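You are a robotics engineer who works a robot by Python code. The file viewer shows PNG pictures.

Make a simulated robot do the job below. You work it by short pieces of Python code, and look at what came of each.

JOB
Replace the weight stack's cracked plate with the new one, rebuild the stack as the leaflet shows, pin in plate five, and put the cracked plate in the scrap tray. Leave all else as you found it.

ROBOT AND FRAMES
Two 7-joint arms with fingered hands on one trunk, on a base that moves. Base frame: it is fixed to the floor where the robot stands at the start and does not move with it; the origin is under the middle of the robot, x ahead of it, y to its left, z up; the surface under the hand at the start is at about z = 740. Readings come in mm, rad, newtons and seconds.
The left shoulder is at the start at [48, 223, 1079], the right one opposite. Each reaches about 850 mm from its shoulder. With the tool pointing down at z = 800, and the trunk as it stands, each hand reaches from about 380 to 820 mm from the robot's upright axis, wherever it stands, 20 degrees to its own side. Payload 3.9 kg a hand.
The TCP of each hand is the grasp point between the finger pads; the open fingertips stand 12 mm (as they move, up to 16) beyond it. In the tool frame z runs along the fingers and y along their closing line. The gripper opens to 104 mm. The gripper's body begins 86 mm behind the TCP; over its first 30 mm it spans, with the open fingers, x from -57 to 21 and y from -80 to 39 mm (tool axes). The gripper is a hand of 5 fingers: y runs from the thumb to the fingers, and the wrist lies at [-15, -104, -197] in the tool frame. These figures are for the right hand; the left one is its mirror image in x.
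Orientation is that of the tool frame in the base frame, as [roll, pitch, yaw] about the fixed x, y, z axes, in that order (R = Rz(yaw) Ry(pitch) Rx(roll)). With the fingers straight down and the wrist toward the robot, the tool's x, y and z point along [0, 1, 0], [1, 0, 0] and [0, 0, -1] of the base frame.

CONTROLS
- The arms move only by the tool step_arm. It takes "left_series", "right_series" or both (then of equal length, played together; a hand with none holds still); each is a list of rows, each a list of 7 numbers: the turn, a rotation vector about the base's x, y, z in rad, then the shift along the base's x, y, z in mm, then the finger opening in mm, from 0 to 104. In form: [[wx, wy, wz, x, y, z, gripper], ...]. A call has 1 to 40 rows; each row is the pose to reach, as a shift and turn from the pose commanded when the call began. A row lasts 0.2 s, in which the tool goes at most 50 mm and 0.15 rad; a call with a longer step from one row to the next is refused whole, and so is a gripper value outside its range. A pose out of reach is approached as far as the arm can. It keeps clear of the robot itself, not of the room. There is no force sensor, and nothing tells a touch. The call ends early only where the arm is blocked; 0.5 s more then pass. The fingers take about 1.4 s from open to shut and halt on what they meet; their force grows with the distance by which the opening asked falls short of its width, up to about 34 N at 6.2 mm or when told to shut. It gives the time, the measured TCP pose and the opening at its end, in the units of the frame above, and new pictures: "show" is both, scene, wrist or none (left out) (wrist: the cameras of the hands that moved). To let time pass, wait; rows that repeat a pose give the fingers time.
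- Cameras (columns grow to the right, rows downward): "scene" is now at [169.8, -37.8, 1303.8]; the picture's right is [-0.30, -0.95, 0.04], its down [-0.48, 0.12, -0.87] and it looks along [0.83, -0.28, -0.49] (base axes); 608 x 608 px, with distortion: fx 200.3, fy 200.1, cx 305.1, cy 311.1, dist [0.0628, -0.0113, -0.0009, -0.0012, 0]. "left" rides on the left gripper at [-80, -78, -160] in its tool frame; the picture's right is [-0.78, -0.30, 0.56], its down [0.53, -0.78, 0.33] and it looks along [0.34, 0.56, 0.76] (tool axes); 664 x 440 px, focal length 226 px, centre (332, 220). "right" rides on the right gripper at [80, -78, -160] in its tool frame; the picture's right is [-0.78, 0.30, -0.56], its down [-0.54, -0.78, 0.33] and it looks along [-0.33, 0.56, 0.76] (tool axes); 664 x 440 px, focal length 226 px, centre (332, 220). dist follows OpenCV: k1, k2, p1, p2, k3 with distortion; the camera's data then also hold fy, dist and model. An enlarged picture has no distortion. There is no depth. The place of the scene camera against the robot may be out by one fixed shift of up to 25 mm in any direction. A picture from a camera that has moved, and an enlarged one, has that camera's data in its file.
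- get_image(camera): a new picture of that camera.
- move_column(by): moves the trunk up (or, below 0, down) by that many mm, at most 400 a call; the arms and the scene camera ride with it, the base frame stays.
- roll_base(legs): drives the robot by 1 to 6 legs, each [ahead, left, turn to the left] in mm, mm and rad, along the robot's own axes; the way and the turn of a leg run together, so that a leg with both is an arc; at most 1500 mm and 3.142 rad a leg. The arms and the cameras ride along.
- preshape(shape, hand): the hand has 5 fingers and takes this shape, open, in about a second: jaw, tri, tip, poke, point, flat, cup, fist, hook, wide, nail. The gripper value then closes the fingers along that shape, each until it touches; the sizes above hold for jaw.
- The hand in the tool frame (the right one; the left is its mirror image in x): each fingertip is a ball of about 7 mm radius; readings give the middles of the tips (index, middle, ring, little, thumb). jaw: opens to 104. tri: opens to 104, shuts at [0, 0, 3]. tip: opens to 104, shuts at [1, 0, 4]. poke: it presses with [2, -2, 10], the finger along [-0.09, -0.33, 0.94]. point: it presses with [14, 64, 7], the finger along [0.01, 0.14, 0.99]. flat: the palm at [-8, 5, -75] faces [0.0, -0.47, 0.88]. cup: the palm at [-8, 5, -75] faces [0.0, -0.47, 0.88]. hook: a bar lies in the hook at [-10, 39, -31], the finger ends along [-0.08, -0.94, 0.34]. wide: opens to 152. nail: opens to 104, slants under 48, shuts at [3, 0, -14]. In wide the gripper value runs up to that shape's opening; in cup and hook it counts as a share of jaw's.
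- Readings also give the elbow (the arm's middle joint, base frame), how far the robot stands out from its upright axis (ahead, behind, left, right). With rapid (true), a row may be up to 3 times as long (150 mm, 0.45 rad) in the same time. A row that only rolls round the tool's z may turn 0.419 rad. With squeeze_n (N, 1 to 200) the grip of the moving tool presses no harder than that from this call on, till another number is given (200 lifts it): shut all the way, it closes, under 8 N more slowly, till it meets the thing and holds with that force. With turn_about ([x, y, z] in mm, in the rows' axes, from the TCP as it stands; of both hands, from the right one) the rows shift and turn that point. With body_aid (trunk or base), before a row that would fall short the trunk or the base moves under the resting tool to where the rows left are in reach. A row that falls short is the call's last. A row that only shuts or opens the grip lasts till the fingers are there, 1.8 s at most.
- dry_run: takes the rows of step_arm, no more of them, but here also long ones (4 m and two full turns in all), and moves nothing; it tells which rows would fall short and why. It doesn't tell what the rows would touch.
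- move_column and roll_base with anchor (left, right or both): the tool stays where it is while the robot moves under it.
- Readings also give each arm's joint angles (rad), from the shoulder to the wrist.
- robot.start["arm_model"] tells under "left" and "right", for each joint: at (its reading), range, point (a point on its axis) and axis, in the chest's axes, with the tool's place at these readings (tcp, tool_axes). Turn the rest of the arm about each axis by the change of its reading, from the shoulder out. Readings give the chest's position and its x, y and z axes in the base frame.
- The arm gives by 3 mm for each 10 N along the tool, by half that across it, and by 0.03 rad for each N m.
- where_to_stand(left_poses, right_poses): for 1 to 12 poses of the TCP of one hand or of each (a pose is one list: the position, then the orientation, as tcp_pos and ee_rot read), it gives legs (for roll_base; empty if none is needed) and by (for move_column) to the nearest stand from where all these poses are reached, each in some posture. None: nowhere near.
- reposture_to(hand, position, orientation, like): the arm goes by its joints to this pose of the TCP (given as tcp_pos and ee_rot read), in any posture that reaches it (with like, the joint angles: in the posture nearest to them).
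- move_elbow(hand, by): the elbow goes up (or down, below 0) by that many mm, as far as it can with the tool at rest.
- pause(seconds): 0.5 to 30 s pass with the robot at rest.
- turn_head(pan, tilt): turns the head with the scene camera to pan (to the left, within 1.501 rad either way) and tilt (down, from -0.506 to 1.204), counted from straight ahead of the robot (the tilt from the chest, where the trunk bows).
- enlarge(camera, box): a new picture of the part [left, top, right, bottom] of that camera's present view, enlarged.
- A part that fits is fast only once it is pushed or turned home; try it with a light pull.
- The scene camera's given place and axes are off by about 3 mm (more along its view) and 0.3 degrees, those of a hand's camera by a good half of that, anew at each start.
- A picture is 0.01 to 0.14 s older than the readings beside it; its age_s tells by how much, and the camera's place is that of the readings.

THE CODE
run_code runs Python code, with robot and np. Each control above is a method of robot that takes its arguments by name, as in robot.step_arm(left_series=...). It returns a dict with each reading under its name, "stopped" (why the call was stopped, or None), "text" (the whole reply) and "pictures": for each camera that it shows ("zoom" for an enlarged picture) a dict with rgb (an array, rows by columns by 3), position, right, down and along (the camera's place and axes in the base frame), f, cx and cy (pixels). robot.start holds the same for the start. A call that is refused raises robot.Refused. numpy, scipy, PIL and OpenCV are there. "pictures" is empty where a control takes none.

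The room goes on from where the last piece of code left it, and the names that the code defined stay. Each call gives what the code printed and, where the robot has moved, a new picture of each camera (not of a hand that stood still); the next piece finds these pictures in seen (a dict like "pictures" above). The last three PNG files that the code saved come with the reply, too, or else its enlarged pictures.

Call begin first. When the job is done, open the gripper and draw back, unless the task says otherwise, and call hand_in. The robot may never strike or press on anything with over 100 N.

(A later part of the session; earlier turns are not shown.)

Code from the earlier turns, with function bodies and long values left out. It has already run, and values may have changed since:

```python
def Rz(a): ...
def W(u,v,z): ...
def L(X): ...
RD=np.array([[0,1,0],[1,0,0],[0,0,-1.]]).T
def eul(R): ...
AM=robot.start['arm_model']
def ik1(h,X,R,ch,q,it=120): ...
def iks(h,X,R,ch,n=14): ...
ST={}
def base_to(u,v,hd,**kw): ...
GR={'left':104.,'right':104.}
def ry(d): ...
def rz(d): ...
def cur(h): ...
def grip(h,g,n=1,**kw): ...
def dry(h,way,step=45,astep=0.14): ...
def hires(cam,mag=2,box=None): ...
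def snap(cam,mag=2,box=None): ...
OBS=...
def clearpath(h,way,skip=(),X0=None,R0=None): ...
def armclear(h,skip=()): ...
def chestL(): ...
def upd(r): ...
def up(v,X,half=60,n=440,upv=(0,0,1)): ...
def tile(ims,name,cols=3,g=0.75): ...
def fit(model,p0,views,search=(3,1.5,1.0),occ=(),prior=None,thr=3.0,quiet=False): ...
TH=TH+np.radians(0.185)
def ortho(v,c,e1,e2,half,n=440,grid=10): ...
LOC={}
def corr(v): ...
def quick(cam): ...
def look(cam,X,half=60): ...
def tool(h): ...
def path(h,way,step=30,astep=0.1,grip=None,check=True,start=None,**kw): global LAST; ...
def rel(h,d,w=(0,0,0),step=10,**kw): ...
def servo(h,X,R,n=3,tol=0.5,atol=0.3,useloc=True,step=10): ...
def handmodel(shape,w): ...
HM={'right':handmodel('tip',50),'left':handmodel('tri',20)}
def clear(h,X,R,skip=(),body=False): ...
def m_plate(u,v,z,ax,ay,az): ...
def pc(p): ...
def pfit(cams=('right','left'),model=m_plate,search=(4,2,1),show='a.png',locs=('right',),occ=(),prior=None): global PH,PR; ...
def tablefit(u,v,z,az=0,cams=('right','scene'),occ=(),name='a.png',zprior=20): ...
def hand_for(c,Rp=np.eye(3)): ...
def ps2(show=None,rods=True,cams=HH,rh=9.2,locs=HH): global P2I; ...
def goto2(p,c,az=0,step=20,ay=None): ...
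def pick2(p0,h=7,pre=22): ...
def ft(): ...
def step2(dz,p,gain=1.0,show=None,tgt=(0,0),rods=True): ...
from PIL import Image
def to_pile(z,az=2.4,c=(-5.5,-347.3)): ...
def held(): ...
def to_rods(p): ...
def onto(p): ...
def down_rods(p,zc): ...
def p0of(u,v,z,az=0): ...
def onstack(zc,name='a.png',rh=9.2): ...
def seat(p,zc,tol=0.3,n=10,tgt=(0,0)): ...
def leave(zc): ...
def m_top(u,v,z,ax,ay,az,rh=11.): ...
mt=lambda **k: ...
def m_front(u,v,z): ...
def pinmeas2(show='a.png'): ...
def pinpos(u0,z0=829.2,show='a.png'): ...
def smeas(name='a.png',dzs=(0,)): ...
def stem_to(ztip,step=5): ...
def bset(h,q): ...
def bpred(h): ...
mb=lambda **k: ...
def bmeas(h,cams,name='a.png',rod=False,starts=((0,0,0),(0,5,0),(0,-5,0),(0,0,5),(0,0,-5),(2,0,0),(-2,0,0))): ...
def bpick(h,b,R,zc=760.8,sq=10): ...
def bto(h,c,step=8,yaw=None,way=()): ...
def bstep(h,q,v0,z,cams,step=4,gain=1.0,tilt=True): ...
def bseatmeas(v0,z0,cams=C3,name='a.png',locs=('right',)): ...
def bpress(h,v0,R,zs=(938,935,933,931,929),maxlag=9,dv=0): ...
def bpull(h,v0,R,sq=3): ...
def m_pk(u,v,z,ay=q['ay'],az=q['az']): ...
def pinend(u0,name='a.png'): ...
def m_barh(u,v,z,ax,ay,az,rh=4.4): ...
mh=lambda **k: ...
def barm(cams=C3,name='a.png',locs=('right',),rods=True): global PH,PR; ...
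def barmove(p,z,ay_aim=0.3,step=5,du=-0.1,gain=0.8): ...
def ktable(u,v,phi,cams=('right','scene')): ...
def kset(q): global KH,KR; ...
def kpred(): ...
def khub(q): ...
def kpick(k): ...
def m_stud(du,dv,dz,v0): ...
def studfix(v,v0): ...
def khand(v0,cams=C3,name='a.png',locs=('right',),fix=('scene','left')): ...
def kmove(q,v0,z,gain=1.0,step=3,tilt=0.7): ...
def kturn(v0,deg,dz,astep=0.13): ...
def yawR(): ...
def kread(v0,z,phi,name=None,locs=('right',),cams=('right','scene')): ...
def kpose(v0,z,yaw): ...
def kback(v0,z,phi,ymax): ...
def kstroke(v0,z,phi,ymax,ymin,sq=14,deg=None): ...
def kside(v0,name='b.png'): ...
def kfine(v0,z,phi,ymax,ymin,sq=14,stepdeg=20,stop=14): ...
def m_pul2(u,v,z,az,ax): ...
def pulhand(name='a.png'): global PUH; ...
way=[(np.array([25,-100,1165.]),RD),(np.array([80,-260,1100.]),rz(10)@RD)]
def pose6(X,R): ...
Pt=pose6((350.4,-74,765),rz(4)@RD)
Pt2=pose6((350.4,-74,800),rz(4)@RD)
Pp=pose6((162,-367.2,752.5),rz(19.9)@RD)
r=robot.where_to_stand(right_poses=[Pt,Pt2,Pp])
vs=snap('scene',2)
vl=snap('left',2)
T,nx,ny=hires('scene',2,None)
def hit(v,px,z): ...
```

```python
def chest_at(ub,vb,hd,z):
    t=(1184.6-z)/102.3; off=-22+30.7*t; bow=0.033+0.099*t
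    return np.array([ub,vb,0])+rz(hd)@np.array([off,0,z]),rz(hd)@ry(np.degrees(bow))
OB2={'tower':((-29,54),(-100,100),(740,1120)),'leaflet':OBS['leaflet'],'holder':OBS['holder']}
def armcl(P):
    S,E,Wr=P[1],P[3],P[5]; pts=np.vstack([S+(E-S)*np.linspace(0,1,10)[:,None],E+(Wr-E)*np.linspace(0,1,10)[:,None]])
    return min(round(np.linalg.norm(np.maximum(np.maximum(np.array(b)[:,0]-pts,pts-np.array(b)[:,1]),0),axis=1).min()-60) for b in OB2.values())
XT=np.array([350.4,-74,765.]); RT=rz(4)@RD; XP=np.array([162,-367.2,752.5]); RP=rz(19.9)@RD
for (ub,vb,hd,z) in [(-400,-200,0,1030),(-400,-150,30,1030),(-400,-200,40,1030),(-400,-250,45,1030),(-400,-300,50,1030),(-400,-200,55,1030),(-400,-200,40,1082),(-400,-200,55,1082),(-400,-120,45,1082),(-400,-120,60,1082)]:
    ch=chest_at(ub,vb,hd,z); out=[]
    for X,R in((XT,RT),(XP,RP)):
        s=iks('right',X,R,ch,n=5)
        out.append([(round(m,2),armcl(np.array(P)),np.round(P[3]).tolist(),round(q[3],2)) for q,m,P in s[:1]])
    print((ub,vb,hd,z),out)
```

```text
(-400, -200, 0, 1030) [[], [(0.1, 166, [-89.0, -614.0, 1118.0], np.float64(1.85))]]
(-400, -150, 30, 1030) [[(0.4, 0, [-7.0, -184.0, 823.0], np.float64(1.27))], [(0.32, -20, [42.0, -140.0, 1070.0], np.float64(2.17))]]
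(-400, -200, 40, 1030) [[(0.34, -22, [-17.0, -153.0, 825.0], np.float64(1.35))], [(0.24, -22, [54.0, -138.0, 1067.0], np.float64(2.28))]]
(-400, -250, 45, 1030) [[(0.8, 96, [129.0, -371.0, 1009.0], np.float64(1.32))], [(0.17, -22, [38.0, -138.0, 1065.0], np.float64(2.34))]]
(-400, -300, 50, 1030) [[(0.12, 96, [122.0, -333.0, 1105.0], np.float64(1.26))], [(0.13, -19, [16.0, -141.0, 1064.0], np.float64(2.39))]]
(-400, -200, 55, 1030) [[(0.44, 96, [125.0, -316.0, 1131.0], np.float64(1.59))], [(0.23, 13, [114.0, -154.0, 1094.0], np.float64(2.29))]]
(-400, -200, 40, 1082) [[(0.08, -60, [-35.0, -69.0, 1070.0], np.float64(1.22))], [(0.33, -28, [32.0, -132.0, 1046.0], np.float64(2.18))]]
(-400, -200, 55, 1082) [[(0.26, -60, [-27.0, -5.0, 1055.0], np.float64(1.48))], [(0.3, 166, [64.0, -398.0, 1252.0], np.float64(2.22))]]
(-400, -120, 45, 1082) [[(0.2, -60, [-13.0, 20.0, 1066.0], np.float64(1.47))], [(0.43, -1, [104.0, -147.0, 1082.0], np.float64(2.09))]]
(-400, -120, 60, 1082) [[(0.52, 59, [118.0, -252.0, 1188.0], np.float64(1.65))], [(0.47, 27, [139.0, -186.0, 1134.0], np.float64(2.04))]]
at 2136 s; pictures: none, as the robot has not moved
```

```python
def trace(ch,poses,q):
    out=[]
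    for X,R in poses:
        q,e,m,P=ik1('right',np.array(X,float),R,ch,q,it=60); out.append((round(e,1),round(m,2),armcl(np.array(P)),round(float(q[3]),2)))
    return out,q,P
poses=[(XP,RP),(XP+[0,0,40],RP),((290,-350,800),rz(12)@RD),((350,-250,795),RT),((350,-74,795),RT),(XT,RT)]
q0=[1.2,1.2,-1.0,1.8,1.7,-1.0,0.3]
for c4 in [(-400,-150,30,1030),(-400,-150,40,1030),(-400,-200,35,1030),(-400,-200,45,1030),(-400,-120,45,1050),(-400,-150,45,1060),(-385,-150,35,1060)]:
    ch=chest_at(*c4); o,q,P=trace(ch,poses,q0); print(c4,o,'elbow',np.round(P[3]),'sh',np.round(P[1]),np.round(q,2))
```

```text
(-400, -150, 30, 1030) [(np.float64(0.0), 0.34, 166, 2.17), (np.float64(0.0), 0.32, 193, 2.19), (np.float64(0.0), 0.76, 173, 1.76), (np.float64(0.0), 0.74, 127, 1.52), (np.float64(0.0), 0.63, 96, 1.29), (np.float64(0.0), 0.71, 85, 1.27)] elbow [  81. -349.  944.] sh [-235. -310. 1024.] [ 1.4  0.7 -1.2  1.3  0.7 -1.3  1. ]
(-400, -150, 40, 1030) [(np.float64(0.0), 0.3, 166, 2.21), (np.float64(0.0), 0.28, 193, 2.23), (np.float64(0.0), 0.68, 173, 1.83), (np.float64(0.0), 0.86, 128, 1.65), (np.float64(0.0), 0.59, 96, 1.48), (np.float64(0.0), 0.68, 86, 1.46)] elbow [  98. -360.  945.] sh [-210. -279. 1024.] [ 1.3  1.  -1.1  1.5  0.7 -1.3  1.1]
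(-400, -200, 35, 1030) [(np.float64(0.0), 0.26, 166, 2.25), (np.float64(0.0), 0.24, 193, 2.28), (np.float64(0.0), 0.68, 173, 1.83), (np.float64(0.0), 0.7, 128, 1.57), (np.float64(0.0), 0.61, 96, 1.27), (np.float64(0.0), 0.69, 88, 1.25)] elbow [  97. -359.  947.] sh [-222. -345. 1024.] [ 1.4  0.7 -1.2  1.2  0.7 -1.3  1.1]
(-400, -200, 45, 1030) [(np.float64(0.0), 0.22, 166, 2.29), (np.float64(0.0), 0.2, 193, 2.32), (np.float64(0.0), 0.61, 173, 1.91), (np.float64(0.0), 0.83, 128, 1.69), (np.float64(0.0), 0.57, 96, 1.46), (np.float64(0.0), 0.65, 90, 1.44)] elbow [ 115. -369.  949.] sh [-199. -312. 1024.] [ 1.3  1.  -1.1  1.4  0.7 -1.4  1.2]
(-400, -120, 45, 1050) [(np.float64(0.0), 0.32, 161, 2.13), (np.float64(0.0), 0.24, 161, 2.17), (np.float64(0.0), 0.5, 161, 1.79), (np.float64(0.0), 0.85, 128, 1.66), (np.float64(0.0), 0.62, 96, 1.57), (np.float64(0.0), 0.71, 88, 1.55)] elbow [  88. -353.  948.] sh [-203. -236. 1045.] [ 1.   1.1 -0.8  1.6  0.7 -1.3  1.1]
(-400, -150, 45, 1060) [(np.float64(0.0), 0.34, 166, 2.17), (np.float64(0.0), 0.3, 184, 2.21), (np.float64(0.0), 0.57, 173, 1.82), (np.float64(0.0), 0.86, 128, 1.65), (np.float64(0.0), 0.62, 96, 1.5), (np.float64(0.0), 0.7, 91, 1.48)] elbow [  93. -357.  952.] sh [-205. -268. 1055.] [ 1.   1.  -0.9  1.5  0.7 -1.3  1.1]
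(-385, -150, 35, 1060) [(np.float64(0.0), 0.32, 166, 2.19), (np.float64(0.0), 0.28, 193, 2.23), (np.float64(0.0), 0.69, 173, 1.82), (np.float64(0.0), 0.82, 128, 1.61), (np.float64(0.0), 0.63, 96, 1.4), (np.float64(0.0), 0.71, 92, 1.37)] elbow [  93. -357.  953.] sh [-214. -300. 1055.] [ 1.2  0.8 -1.1  1.4  0.7 -1.3  1.1]
at 2136 s; pictures: none, as the robot has not moved
```

```python
r=upd(robot.turn_head(pan=1.45,tilt=0.6)); a=r['pictures']['scene']['rgb']; vL=quick('scene')
r=upd(robot.turn_head(pan=-1.45,tilt=0.6)); b=r['pictures']['scene']['rgb']; vR=quick('scene')
Image.fromarray(np.hstack([a,b])).save('a.png')
r=upd(robot.turn_head(pan=0,tilt=0.7))
```

```text
at 2143 s; pictures: scene, a.png
```

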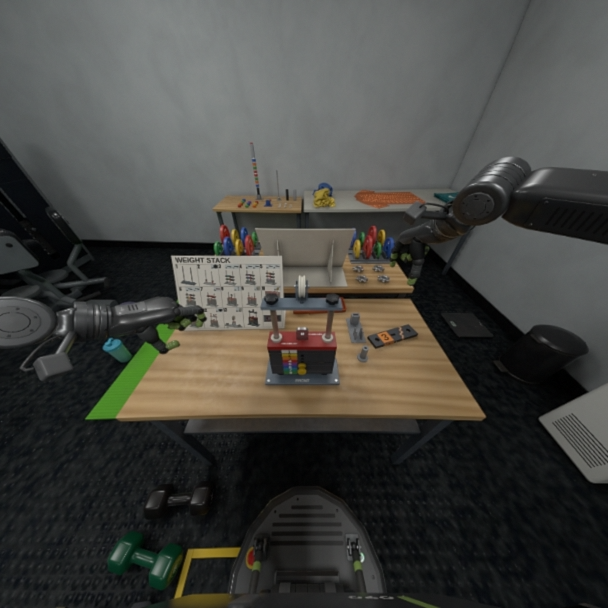

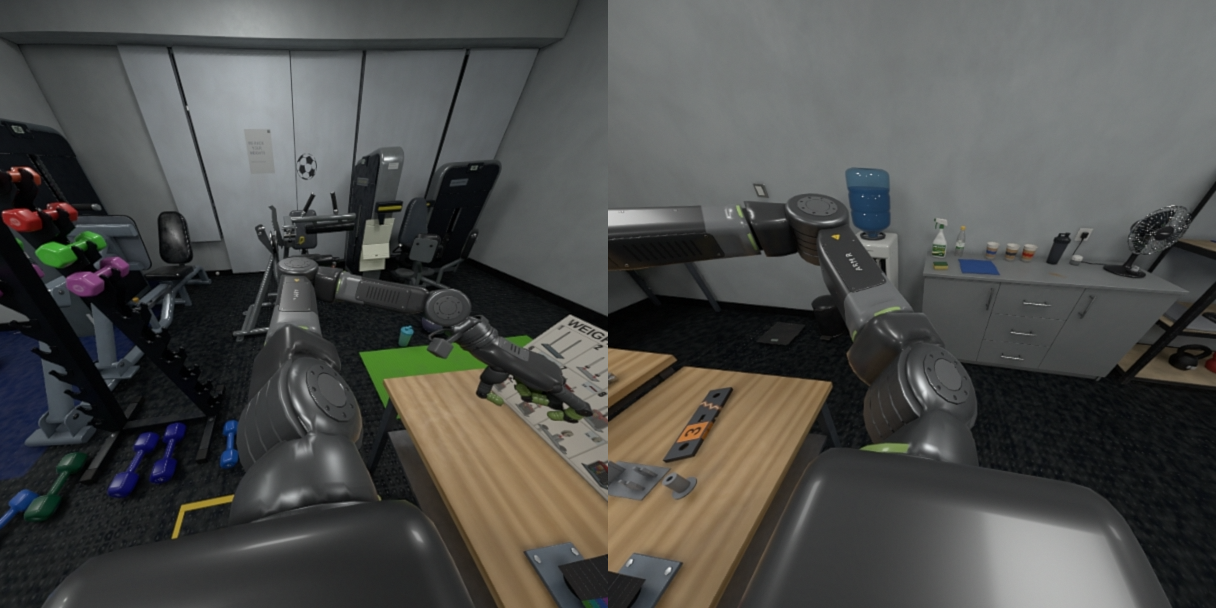

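```python
xl,rl=cur('left'); print(xl)
wl=[(np.array([-200,360,1040.]),rz(-35)@ry(-15)@RD)]
print(clearpath('left',wl)); print(path('left',wl,step=30)); print(L(ST['left_elbow']))
wr=[(np.array([0,-400,1050.]),rz(0)@RD),(np.array([-171,-525,1010.]),rz(-18)@RD)]
print(clearpath('right',wr)); print(path('right',wr,step=30)); print(L(ST['right_elbow']),ST['right_joint angles'])
r=upd(robot.move_column(by=-110)); print(r['stopped'],chestL()[0],ST['chest axes'],cur('left')[0],cur('right')[0],ST['stands out'])
```

```text
[ -74.4  252.8 1021.4]
(135, 'bar', (1, 36, -10))
True
[-607.6  488.4 1277.7]
(170, 'bar', (0, -44, 4))
True
[-554.8 -550.5 1113.1] [2.246, 1.984, -1.939, 2.162, 1.185, -1.332, 0.506]
None [-478.8  -17.7 1073.8] [[0.9165, -0.3737, -0.1432], [0.3776, 0.926, 0.0001], [0.1325, -0.0542, 0.9897]] [-201.1  360.1  932.6] [-169.8 -525.3  900.2] [376.0, 420.0, 560.0, 579.0]
at 2151 s; pictures: scene, right, left
```

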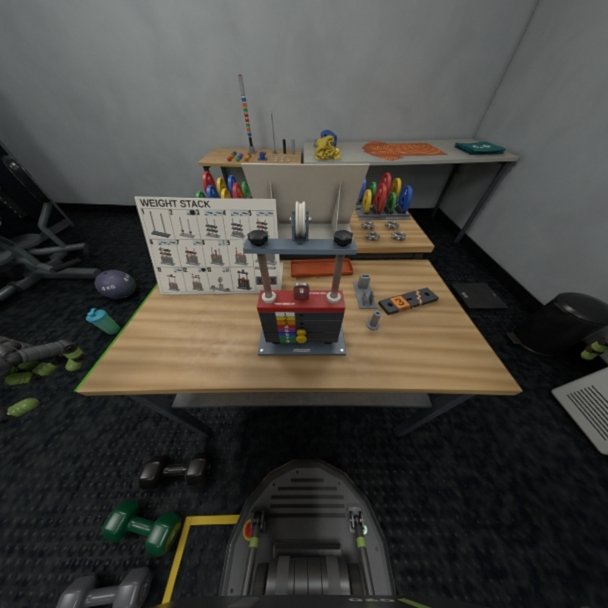

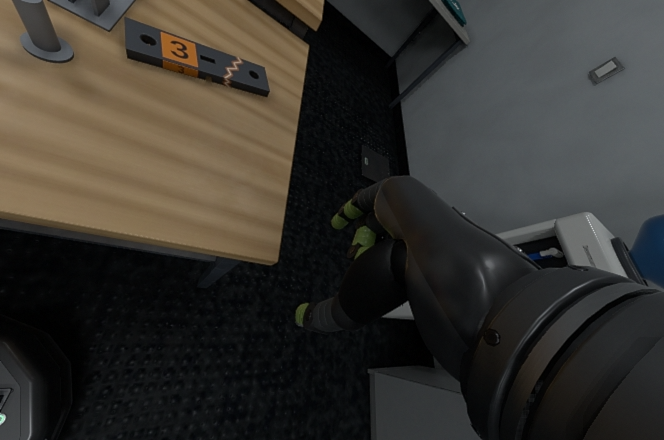

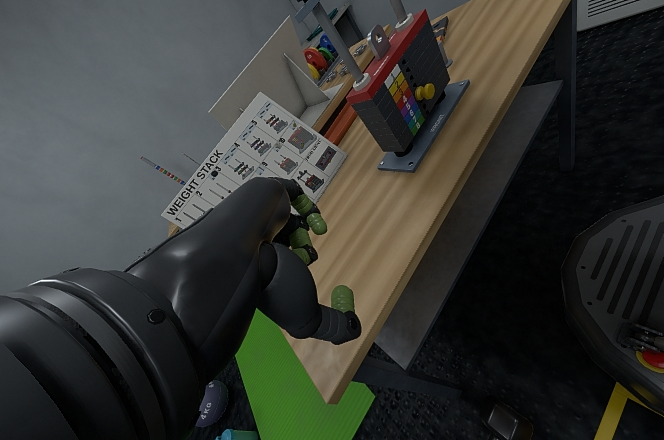

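```python
vs=[look(k,(-29,0,835),110) for k in ('left','scene')]
tile([up(v,(-29,0,835),105,600) for v in vs],'a.png',2)
r=base_to(-486,-160,TH)
r=base_to(-420,-160,TH+np.radians(38))
print(cur('left')[0],cur('right')[0],L(ST['right_elbow']),chestL()[0])
r=upd(robot.turn_head(pan=-0.65,tilt=0.6))
```

```text
base None [-492.6 -159.8    0. ] -0.388
base None [-414.9 -162.     0. ] 0.268
[-419.7  316.1  931.2] [ 146.3 -363.9  899.4] [-165.3 -613.3 1148.5] [-407.6 -153.7 1072.9]
at 2158 s; pictures: scene, right, left, a.png
```

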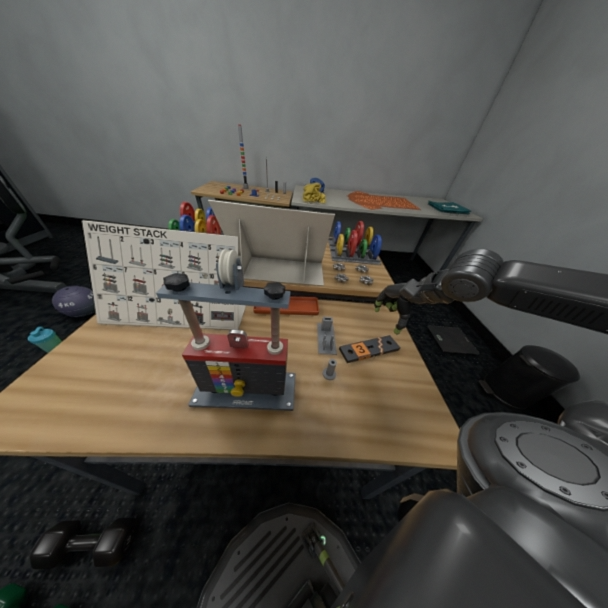

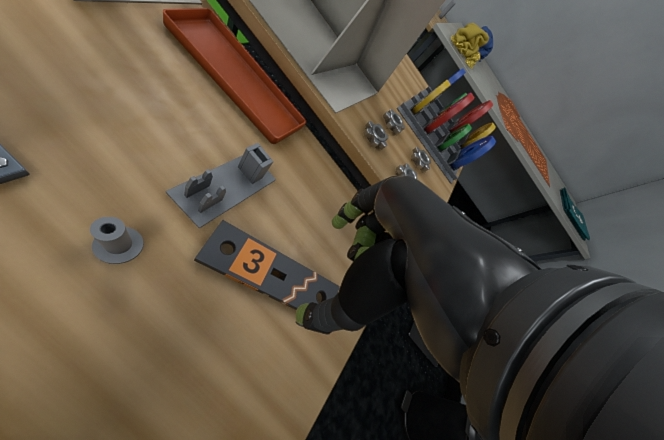

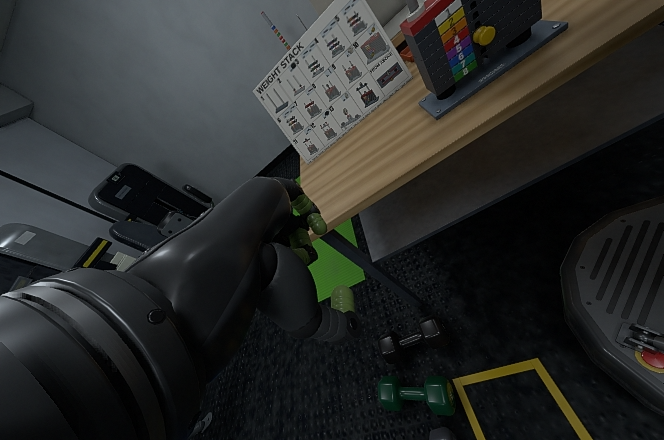

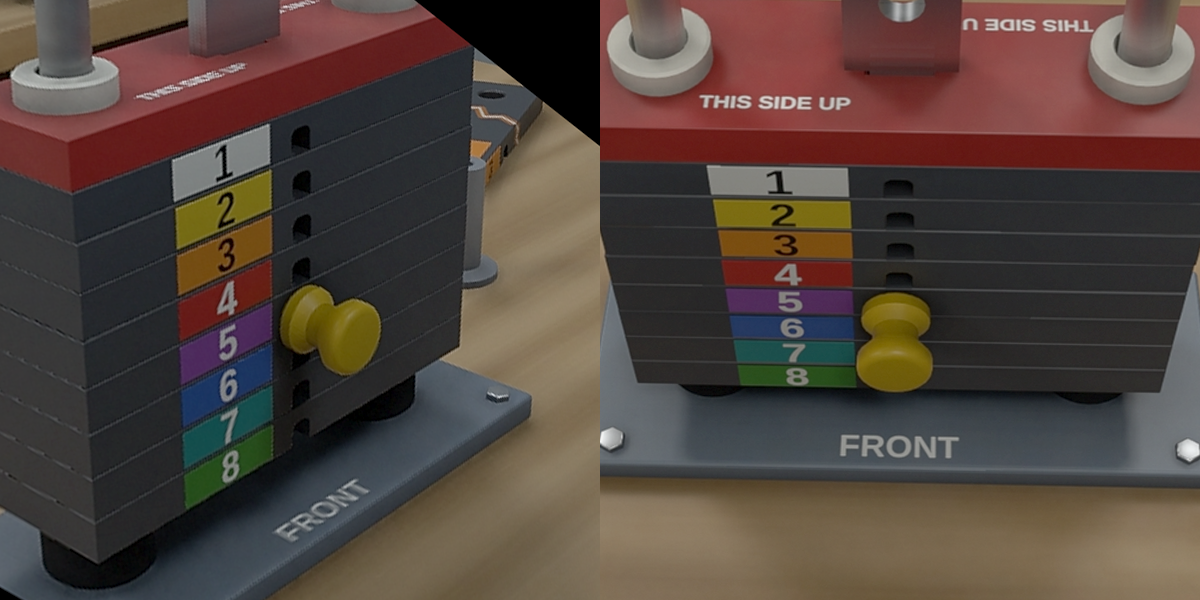

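```python
r=upd(robot.preshape(shape='tri',hand='right')); GR['right']=104; grip('right',76); HM['right']=handmodel('tri',76)
way=[(XP+[0,0,100],RP),(XP,RP),(XP+[0,0,40],RP),(np.array([290,-350,800.]),rz(12)@RD),(np.array([350,-250,795.]),RT),(np.array([350,-74,795.]),RT),(XT,RT)]
dry('right',way)
OBS['tray']=((298,404),(-200,53),(740,761))
way=[(np.array([200,-360,870.]),RP),(np.array([320,-300,850.]),rz(8)@RD),(np.array([350,-200,830.]),RT),(np.array([350,-74,820.]),RT)]
print(clearpath('right',way)); print(clear('right',XT,RT,('tray','table')))
```

```text
every row is in reach
right fingertips at the last pose, as now bent (base frame): [[879.0, -404.0, 761.0], [875.0, -421.0, 761.0], [821.0, -420.0, 821.0], [816.0, -430.0, 827.0], [794.0, -385.0, 762.0]]
(29, 'holder', (0, -45, 4))
(30, 'leaflet', (80, -78, -160))
at 2160 s; pictures: scene
```

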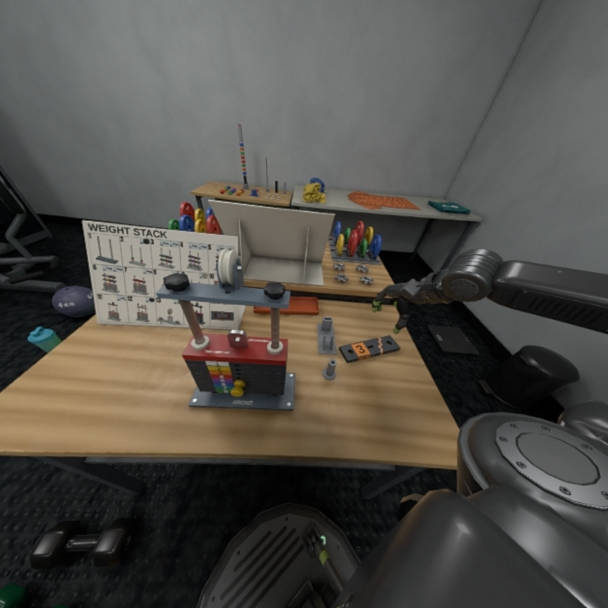

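```python
OBS['tower']=((-29,54),(-100,100),(740,1120))
print(path('right',way[:3],step=25)); print(armclear('right',('table',)),L(ST['right_elbow']),ST['right_joint angles'])
if armclear('right',('table',))[0]>60:
    print(path('right',[(np.array([350,-110,820.]),RT)],step=20)); print(armclear('right',('table',)),L(ST['right_elbow']),ST['right_joint angles'],chestL()[0])
```

```text
True
(163, 'holder') [  52.9 -452.9 1007. ] [1.269, 1.157, -1.075, 1.468, 0.887, -1.22, 0.929]
True
(120, 'tower') [  73.  -377.8  993.5] [1.318, 0.916, -1.093, 1.353, 0.763, -1.3, 1.009] [-405.3 -153.3 1074.2]
at 2165 s; pictures: scene, right
```

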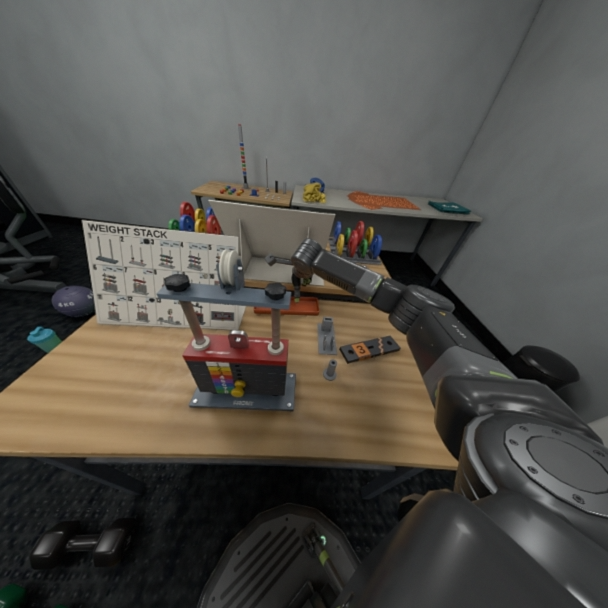

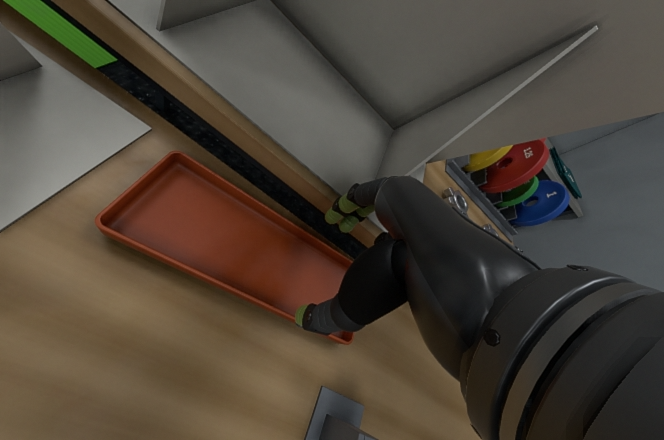

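```python
LOC.clear()
t1=look('right',(350,-74,755),135); ts=look('scene',(350,-74,755),135)
print(path('right',[(np.array([350,-74,795.]),RT)],step=15)); print(armclear('right',('table',)),tool('right')[0])
t2=look('right',(350,-74,755),135)
e1=rz(4)@[0,-1,0]; e2=rz(4)@[1,0,0]
def band(v,z): return ortho(v,(350.4,-74,z),e1,e2,135,n=1080,grid=10)[300:780]
Image.fromarray(np.vstack([band(t1,760),band(t2,760),band(ts,760)])).save('a.png')
print(t1['C'],t2['C'],ts['C'])
```

```text
True
(102, 'leaflet') [349.6 -75.1 795.4]
[264.6 -33.7 979.2] [264.2  -0.3 954.9] [-264.1 -110.2 1264. ]
at 2166 s; pictures: scene, right, a.png
```

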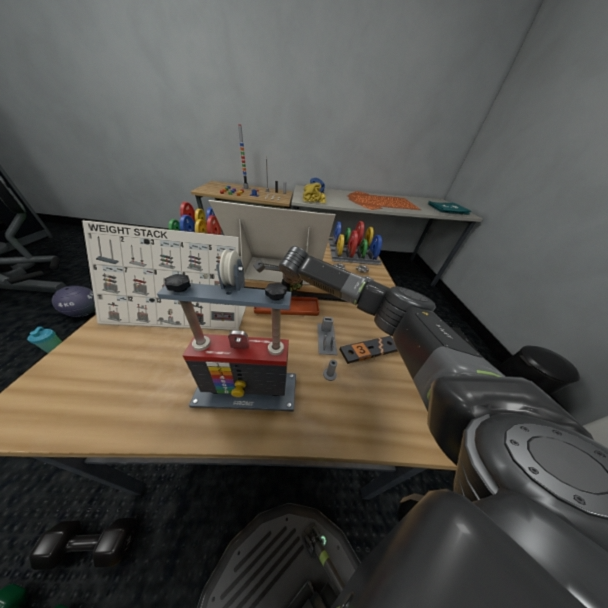

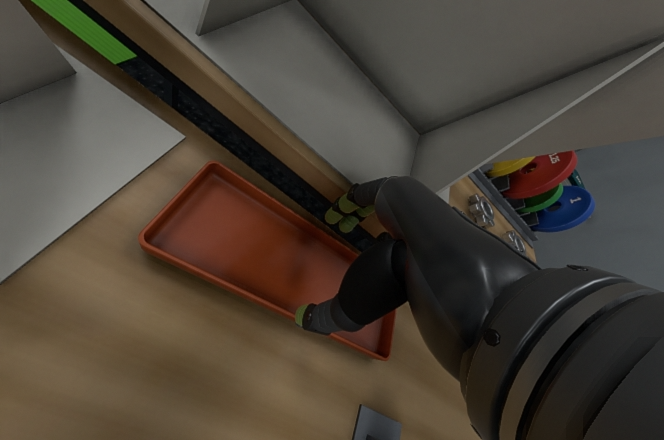

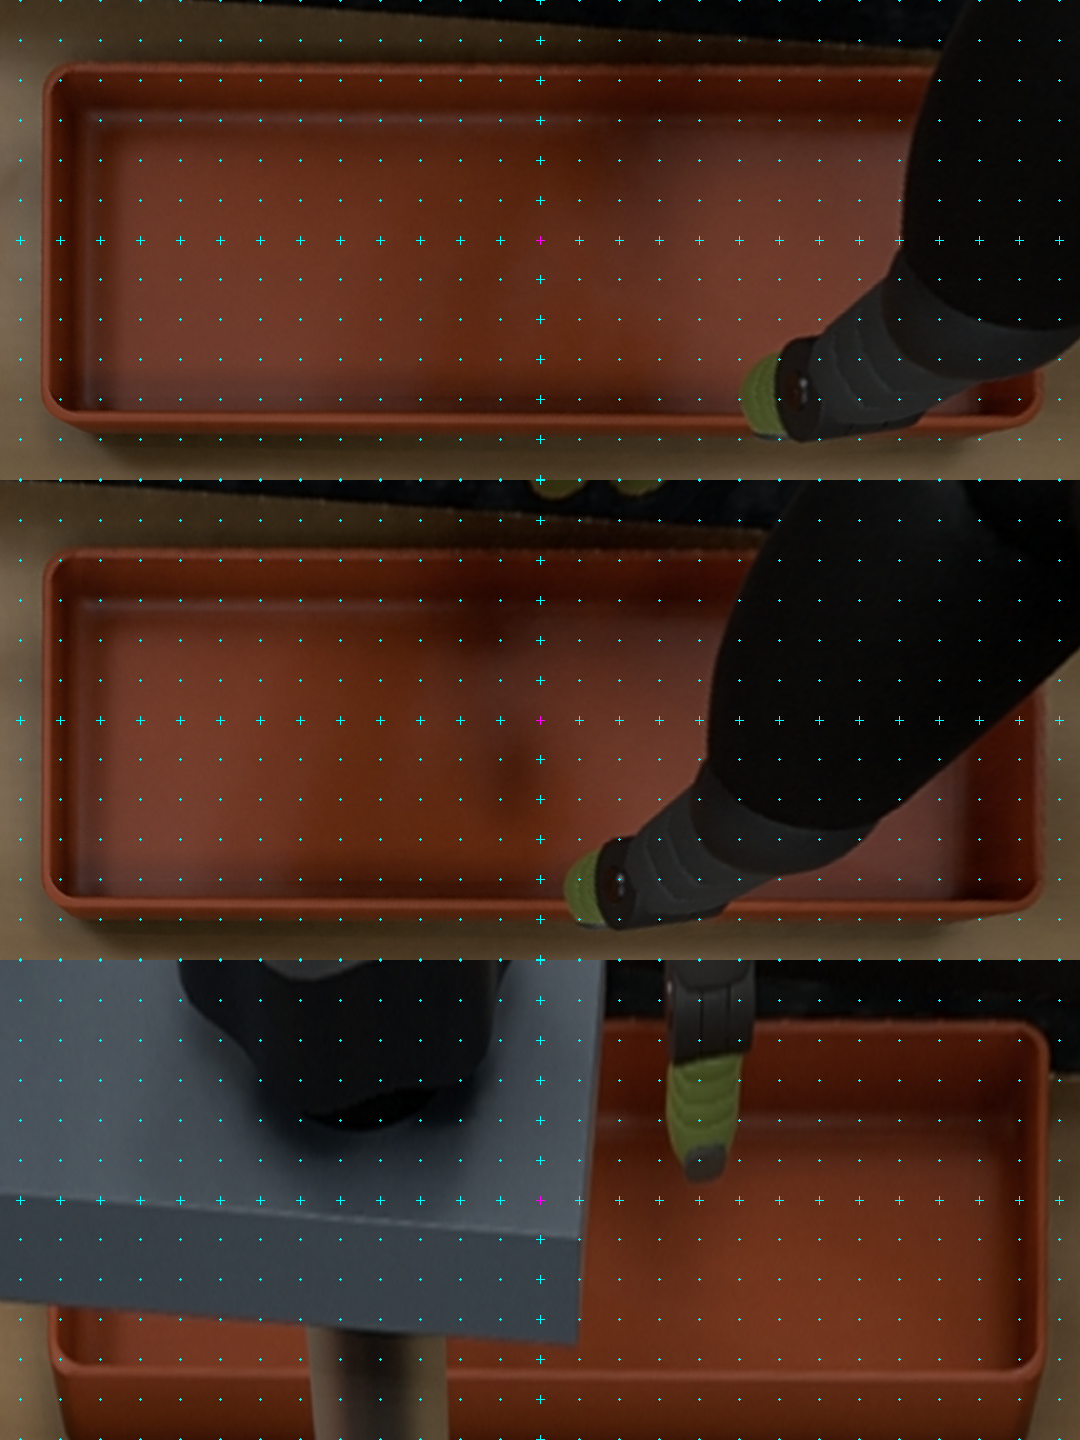

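```python
XT=np.array([348.4,-75,766.]); RT=rz(3.8)@RD
way=[(np.array([350,-100,825.]),RT),(np.array([350,-250,830.]),RT),(np.array([300,-360,830.]),rz(12)@RD),(np.array([162,-367.2,820.]),RP),(np.array([162,-367.2,795.]),RP)]
print(clearpath('right',way,skip=('tray','cr'))); print(path('right',way,step=25)); print(L(ST['right_elbow']),ST['right_joint angles'])
p,vs=tablefit(162,-367.2,748.5,19.9); print(tool('right')[0])
p1=fit(m_plate,dict(p,z=748.5),vs[:1],search=(3,2,1),prior=dict(ax=.01,ay=.01,z=20))
```

```text
(30, 'holder', (0, -45, 4))
True
[-120.3 -603.1 1139.4] [1.061, 1.991, -1.408, 2.15, 0.969, -0.553, 0.923]
{'u': 161.36, 'v': -367.31, 'z': 749.19, 'ax': 0.3, 'ay': 0.0, 'az': 19.95} n 186 med 0.21 inl 0.87
[ 161.9 -367.6  794.7]
{'u': 161.41, 'v': -367.14, 'z': 748.67, 'ax': 0.3, 'ay': 0.0, 'az': 19.79} n 76 med 0.13 inl 0.97
at 2171 s; pictures: scene, right, a.png
```

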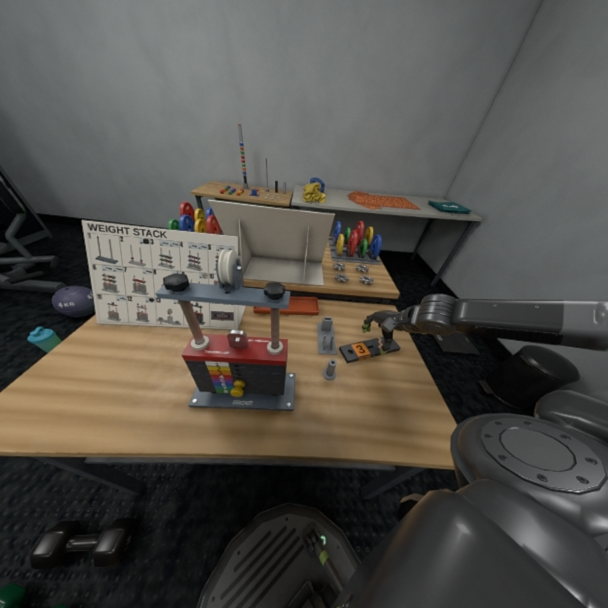

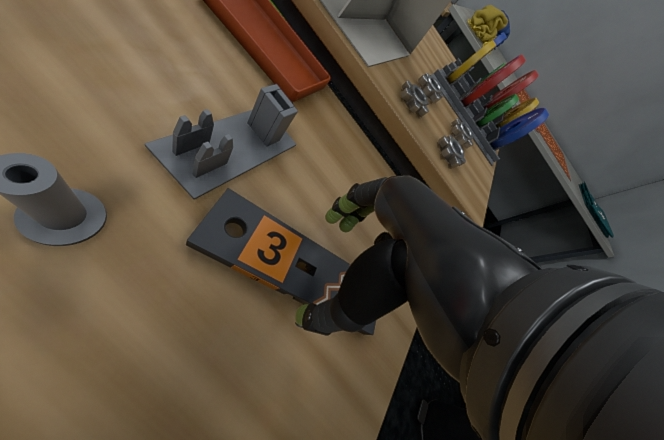

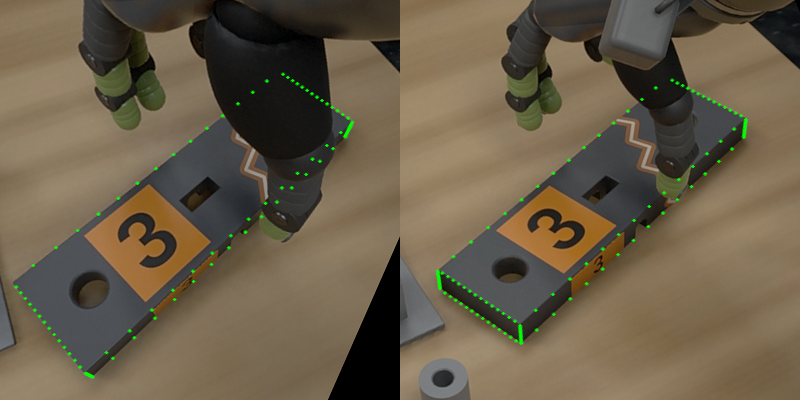

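```python
RP=rz(19.85)@RD; XP=np.array([161.4,-367.2,753.2])
path('right',[(XP+[0,0,14],RP)],step=10); servo('right',XP+[0,0,14],RP,n=1,tol=0.7,useloc=False)
path('right',[(XP,RP)],step=4); servo('right',XP,RP,n=1,tol=0.8,useloc=False)
p,vs=tablefit(161.4,-367.2,748.7,19.85); x,r=tool('right'); print('plate in hand',r.T@(pc(p)-x), ST['right_fingertips'])
```

```text
servo1 right at [ 161.9 -367.1  768.5] err [0.5 0.1 1.3] rot [-0.15, 0.07, -0.1] grip 75.5
servo1 right at [ 161.5 -367.   753.9] err [0.1 0.2 0.7] rot [-0.02, -0.06, -0.03] grip 75.5
{'u': 161.81, 'v': -367.78, 'z': 748.6, 'ax': 0.0, 'ay': -0.0, 'az': 19.92} n 197 med 0.23 inl 0.76
plate in hand [-0.8 -0.   5.3] [[8.2, 44.4, 3.5], [-9.4, 45.0, 3.7], [-24.8, -6.7, -54.5], [-36.0, -7.8, -62.3], [-0.2, -45.5, 2.9]]
at 2175 s; pictures: scene, right, a.png
```

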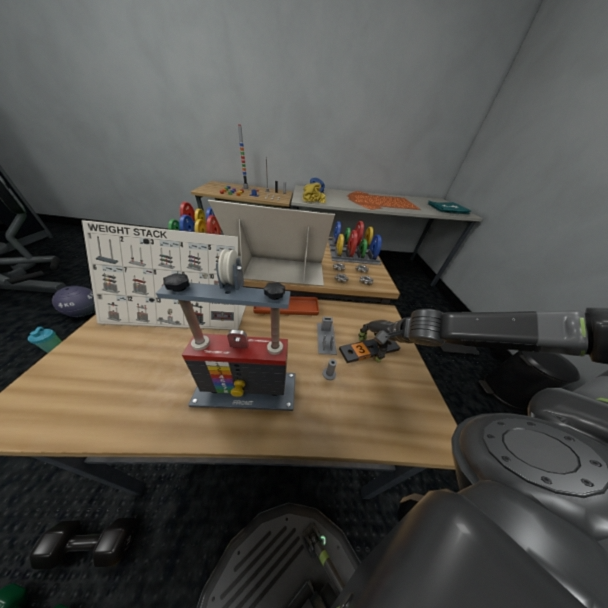

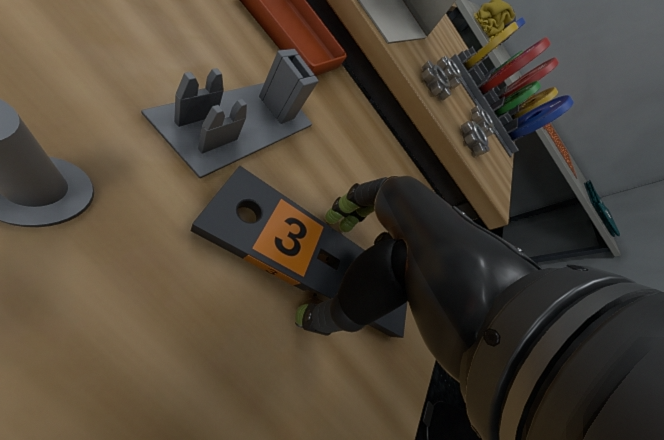

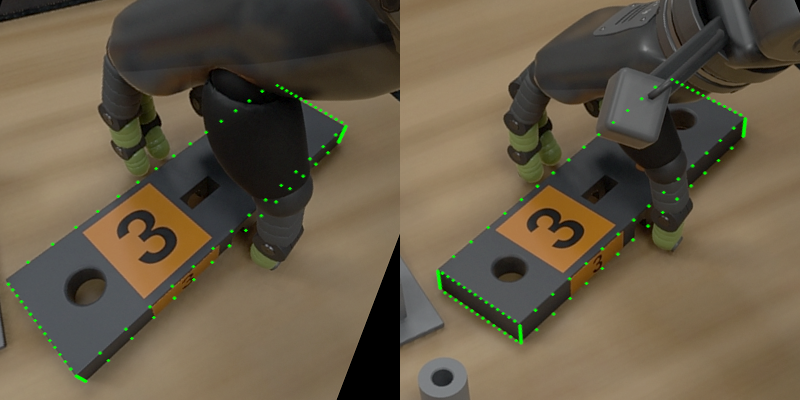

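```python
rel('right',(0.1,-0.3,-0.9)); 
print(grip('right',0,squeeze_n=200)); x,r=tool('right'); c=pc(p); PH=r.T@(c-x); PR=r.T@rz(p['az']); print(PH,ST['right_fingertips'])
rel('right',(0,0,14),step=5)
p,vs=pfit(cams=('right','scene'),locs=()); print(ST['right_fingertips'])
```

```text
45.7
[-1.5  0.8  5.3] [[8.6, 33.9, 3.9], [-9.0, 34.0, 5.1], [-25.2, -7.3, -60.1], [-36.9, -8.0, -65.5], [0.3, -32.6, 2.9]]
{'u': 162.57, 'v': -367.95, 'z': 760.57, 'ax': 1.19, 'ay': -0.77, 'az': 20.36} n 199 med 0.25 inl 0.81
  t 2178.1 in hand [-1.04, 0.47, 6.26] [1.27, -0.62, 0.56] grip 43.5 tcp [ 161.8 -367.1  766.8]
[[9.8, 34.0, 4.5], [-7.6, 34.7, 4.2], [-24.9, -3.9, -66.8], [-37.4, -5.8, -70.8], [0.3, -32.6, 2.9]]
at 2178 s; pictures: scene, right, a.png
```

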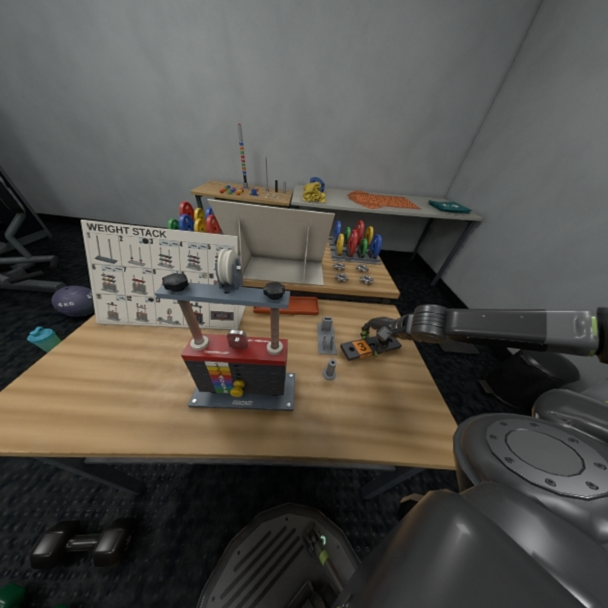

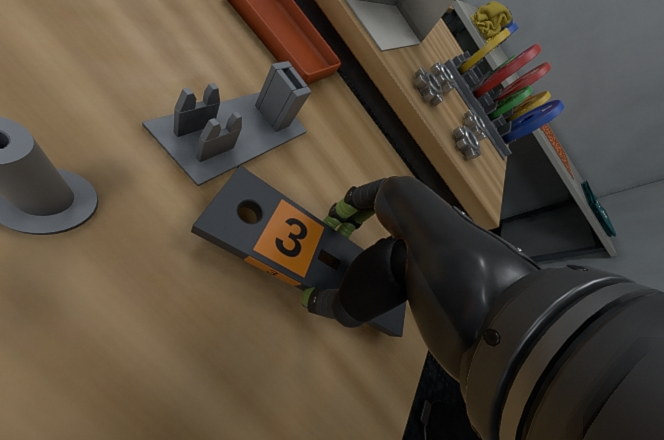

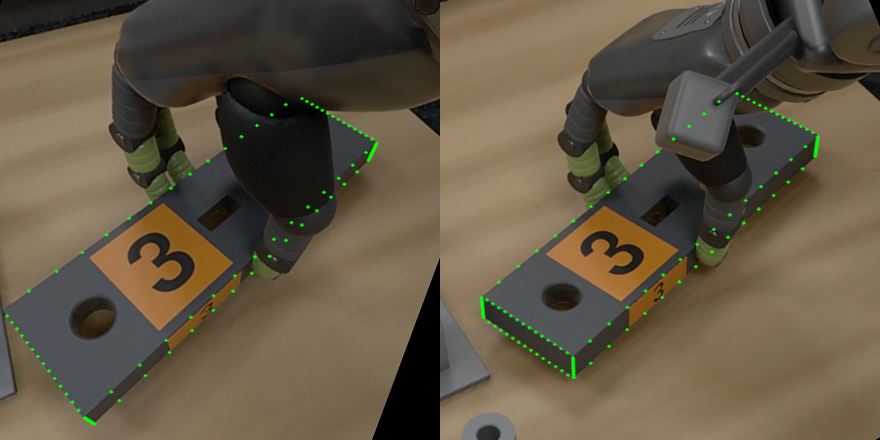

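```python
Rp=rz(3.8)
w1=hand_for((250,-378,764),rz(13)); w2=hand_for((345,-345,764),Rp)
print(path('right',[w1,hand_for((325,-370,764),rz(6)),w2],step=24))
p,vs=pfit(cams=('right','scene'),locs=()); print(ST['right_fingertips'])
```

```text
True
{'u': 345.74, 'v': -346.09, 'z': 764.0, 'ax': 1.53, 'ay': -0.47, 'az': 3.27} n 211 med 0.17 inl 0.82
  t 2180.6 in hand [-1.06, -1.12, 6.22] [2.82, -1.12, 0.31] grip 43.2 tcp [ 346.9 -344.8  770.2]
[[9.8, 34.0, 4.5], [-7.6, 34.7, 4.2], [-24.9, -3.9, -66.8], [-37.4, -5.8, -70.8], [0.3, -32.6, 2.9]]
at 2181 s; pictures: scene, right, a.png
```

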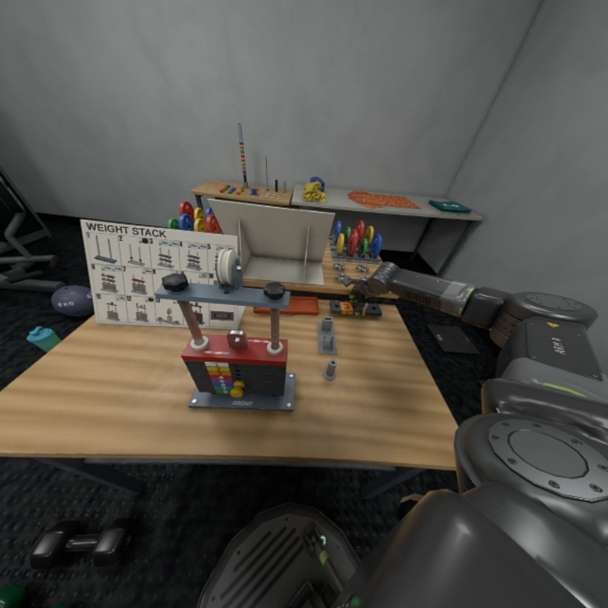

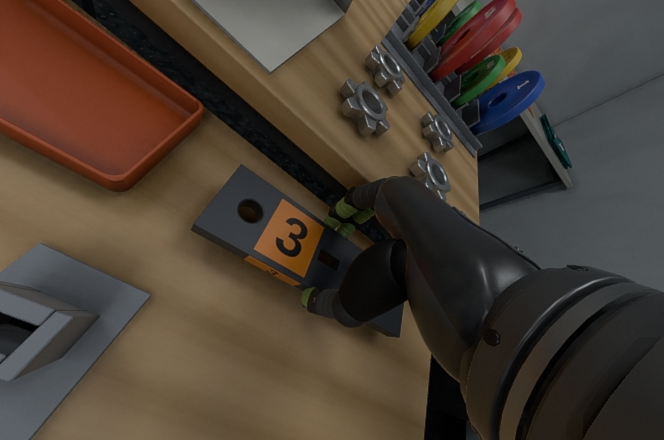

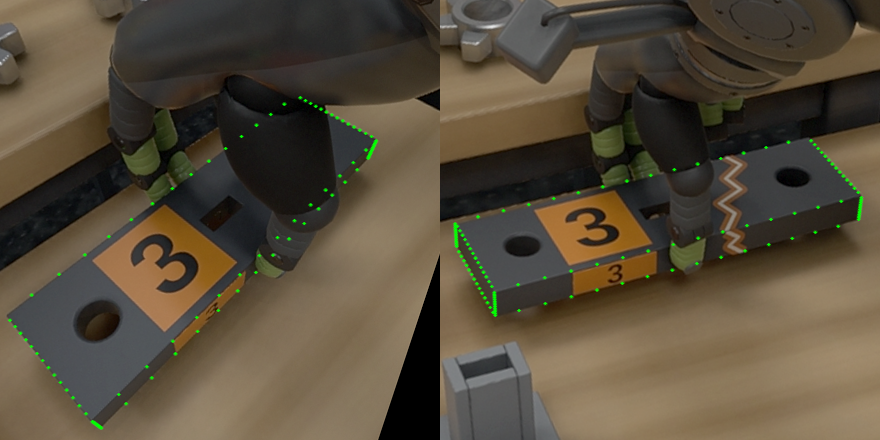

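```python
print(path('right',[hand_for((352,-335,783),Rp),hand_for((358,-220,783),Rp),hand_for((349,-85,781),Rp),hand_for((348.4,-75,773),Rp)],step=24))
p,vs=pfit(cams=('right',),locs=(),show=None); print(ST['right_fingertips'],armclear('right',('table','tray')))
t2=look('right',(350,-74,755),135); Image.fromarray(np.vstack([band(t2,762),band(t2,p['z']+8)])).save('a.png')
```

```text
True
{'u': 345.7, 'v': -75.89, 'z': 771.08, 'ax': 0.75, 'ay': 0.07, 'az': 4.47} n 84 med 0.13 inl 0.79
  t 2184.5 in hand [-2.03, -0.66, 7.05] [3.57, -1.13, 1.02] grip 42.5 tcp [346.4 -73.5 778. ]
[[9.8, 34.0, 4.5], [-8.9, 34.4, 4.5], [-24.9, -3.9, -66.8], [-37.4, -5.8, -70.8], [-2.2, -32.2, 2.7]] (89, 'leaflet')
at 2184 s; pictures: scene, right, a.png
```

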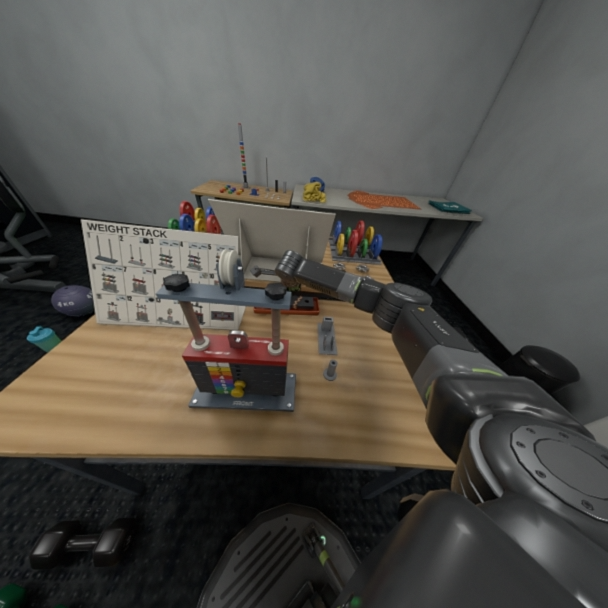

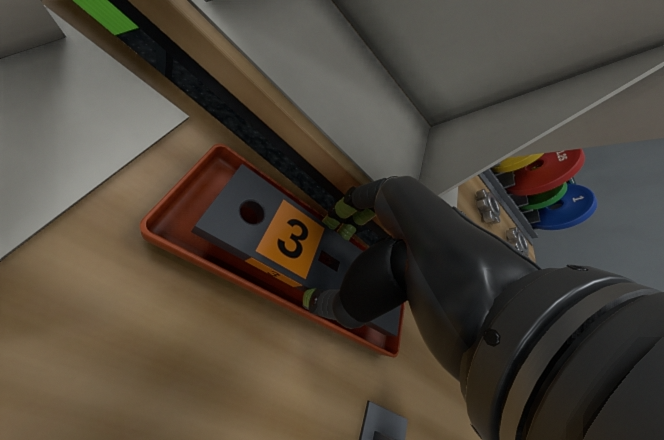

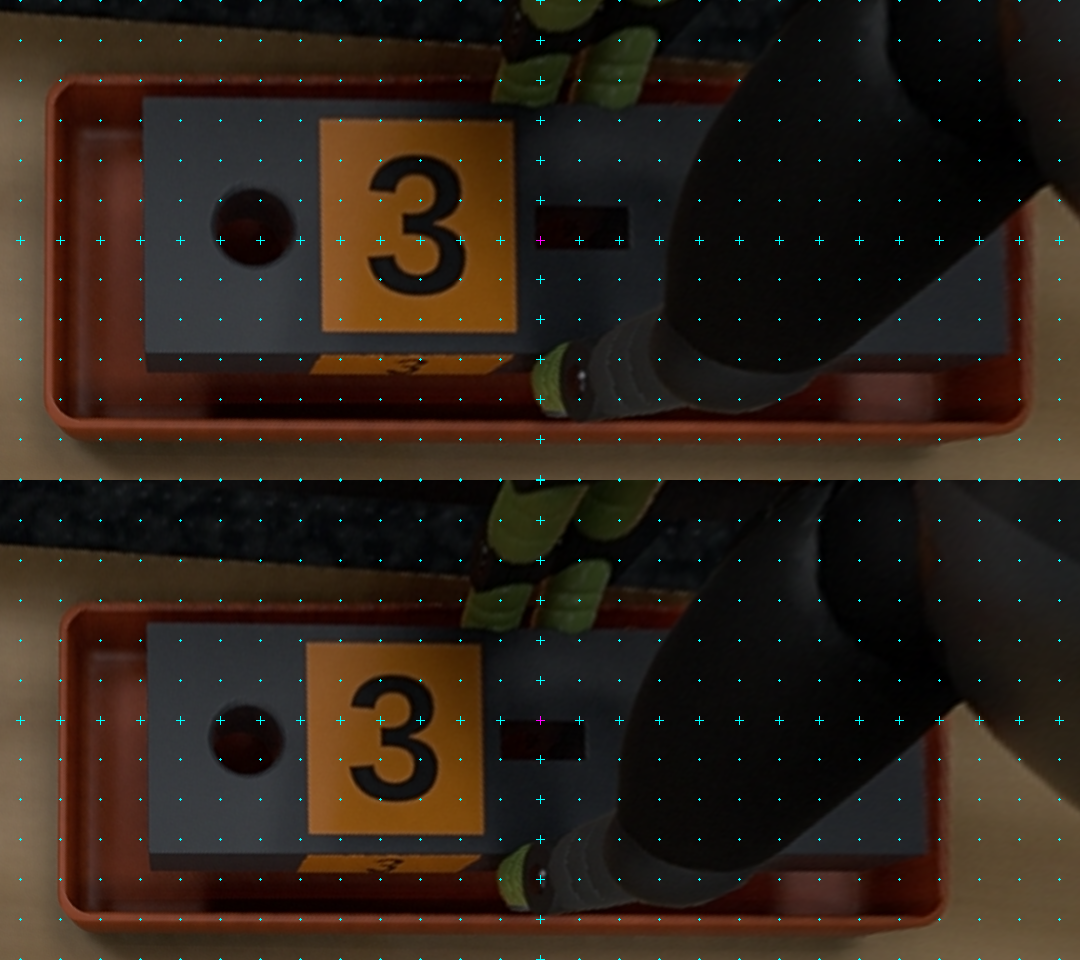

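```python
rel('right',(0.3,0.5,-14),step=4); print(tool('right')[0])
p,vs=pfit(cams=('right',),locs=(),show=None); print(ST['right_fingertips'])
t2=look('right',(350,-74,755),135); ts=look('scene',(350,-100,760),70)
Image.fromarray(band(t2,762)).save('a.png'); Image.fromarray(up(ts,(350,-100,765),70,600)['rgb']).save('b.png')
```

```text
[346.9 -71.  766.6]
{'u': 346.33, 'v': -71.9, 'z': 759.38, 'ax': 1.61, 'ay': 0.87, 'az': 5.08} n 81 med 0.04 inl 0.89
  t 2185.5 in hand [-0.5, -0.52, 7.22] [4.46, -0.27, 1.56] grip 42.5 tcp [346.9 -71.  766.6]
[[9.4, 33.6, 2.7], [-8.1, 34.1, 3.4], [-24.9, -3.9, -66.8], [-37.4, -5.8, -70.8], [-0.9, -33.2, 2.5]]
at 2186 s; pictures: scene, right, a.png, b.png
```

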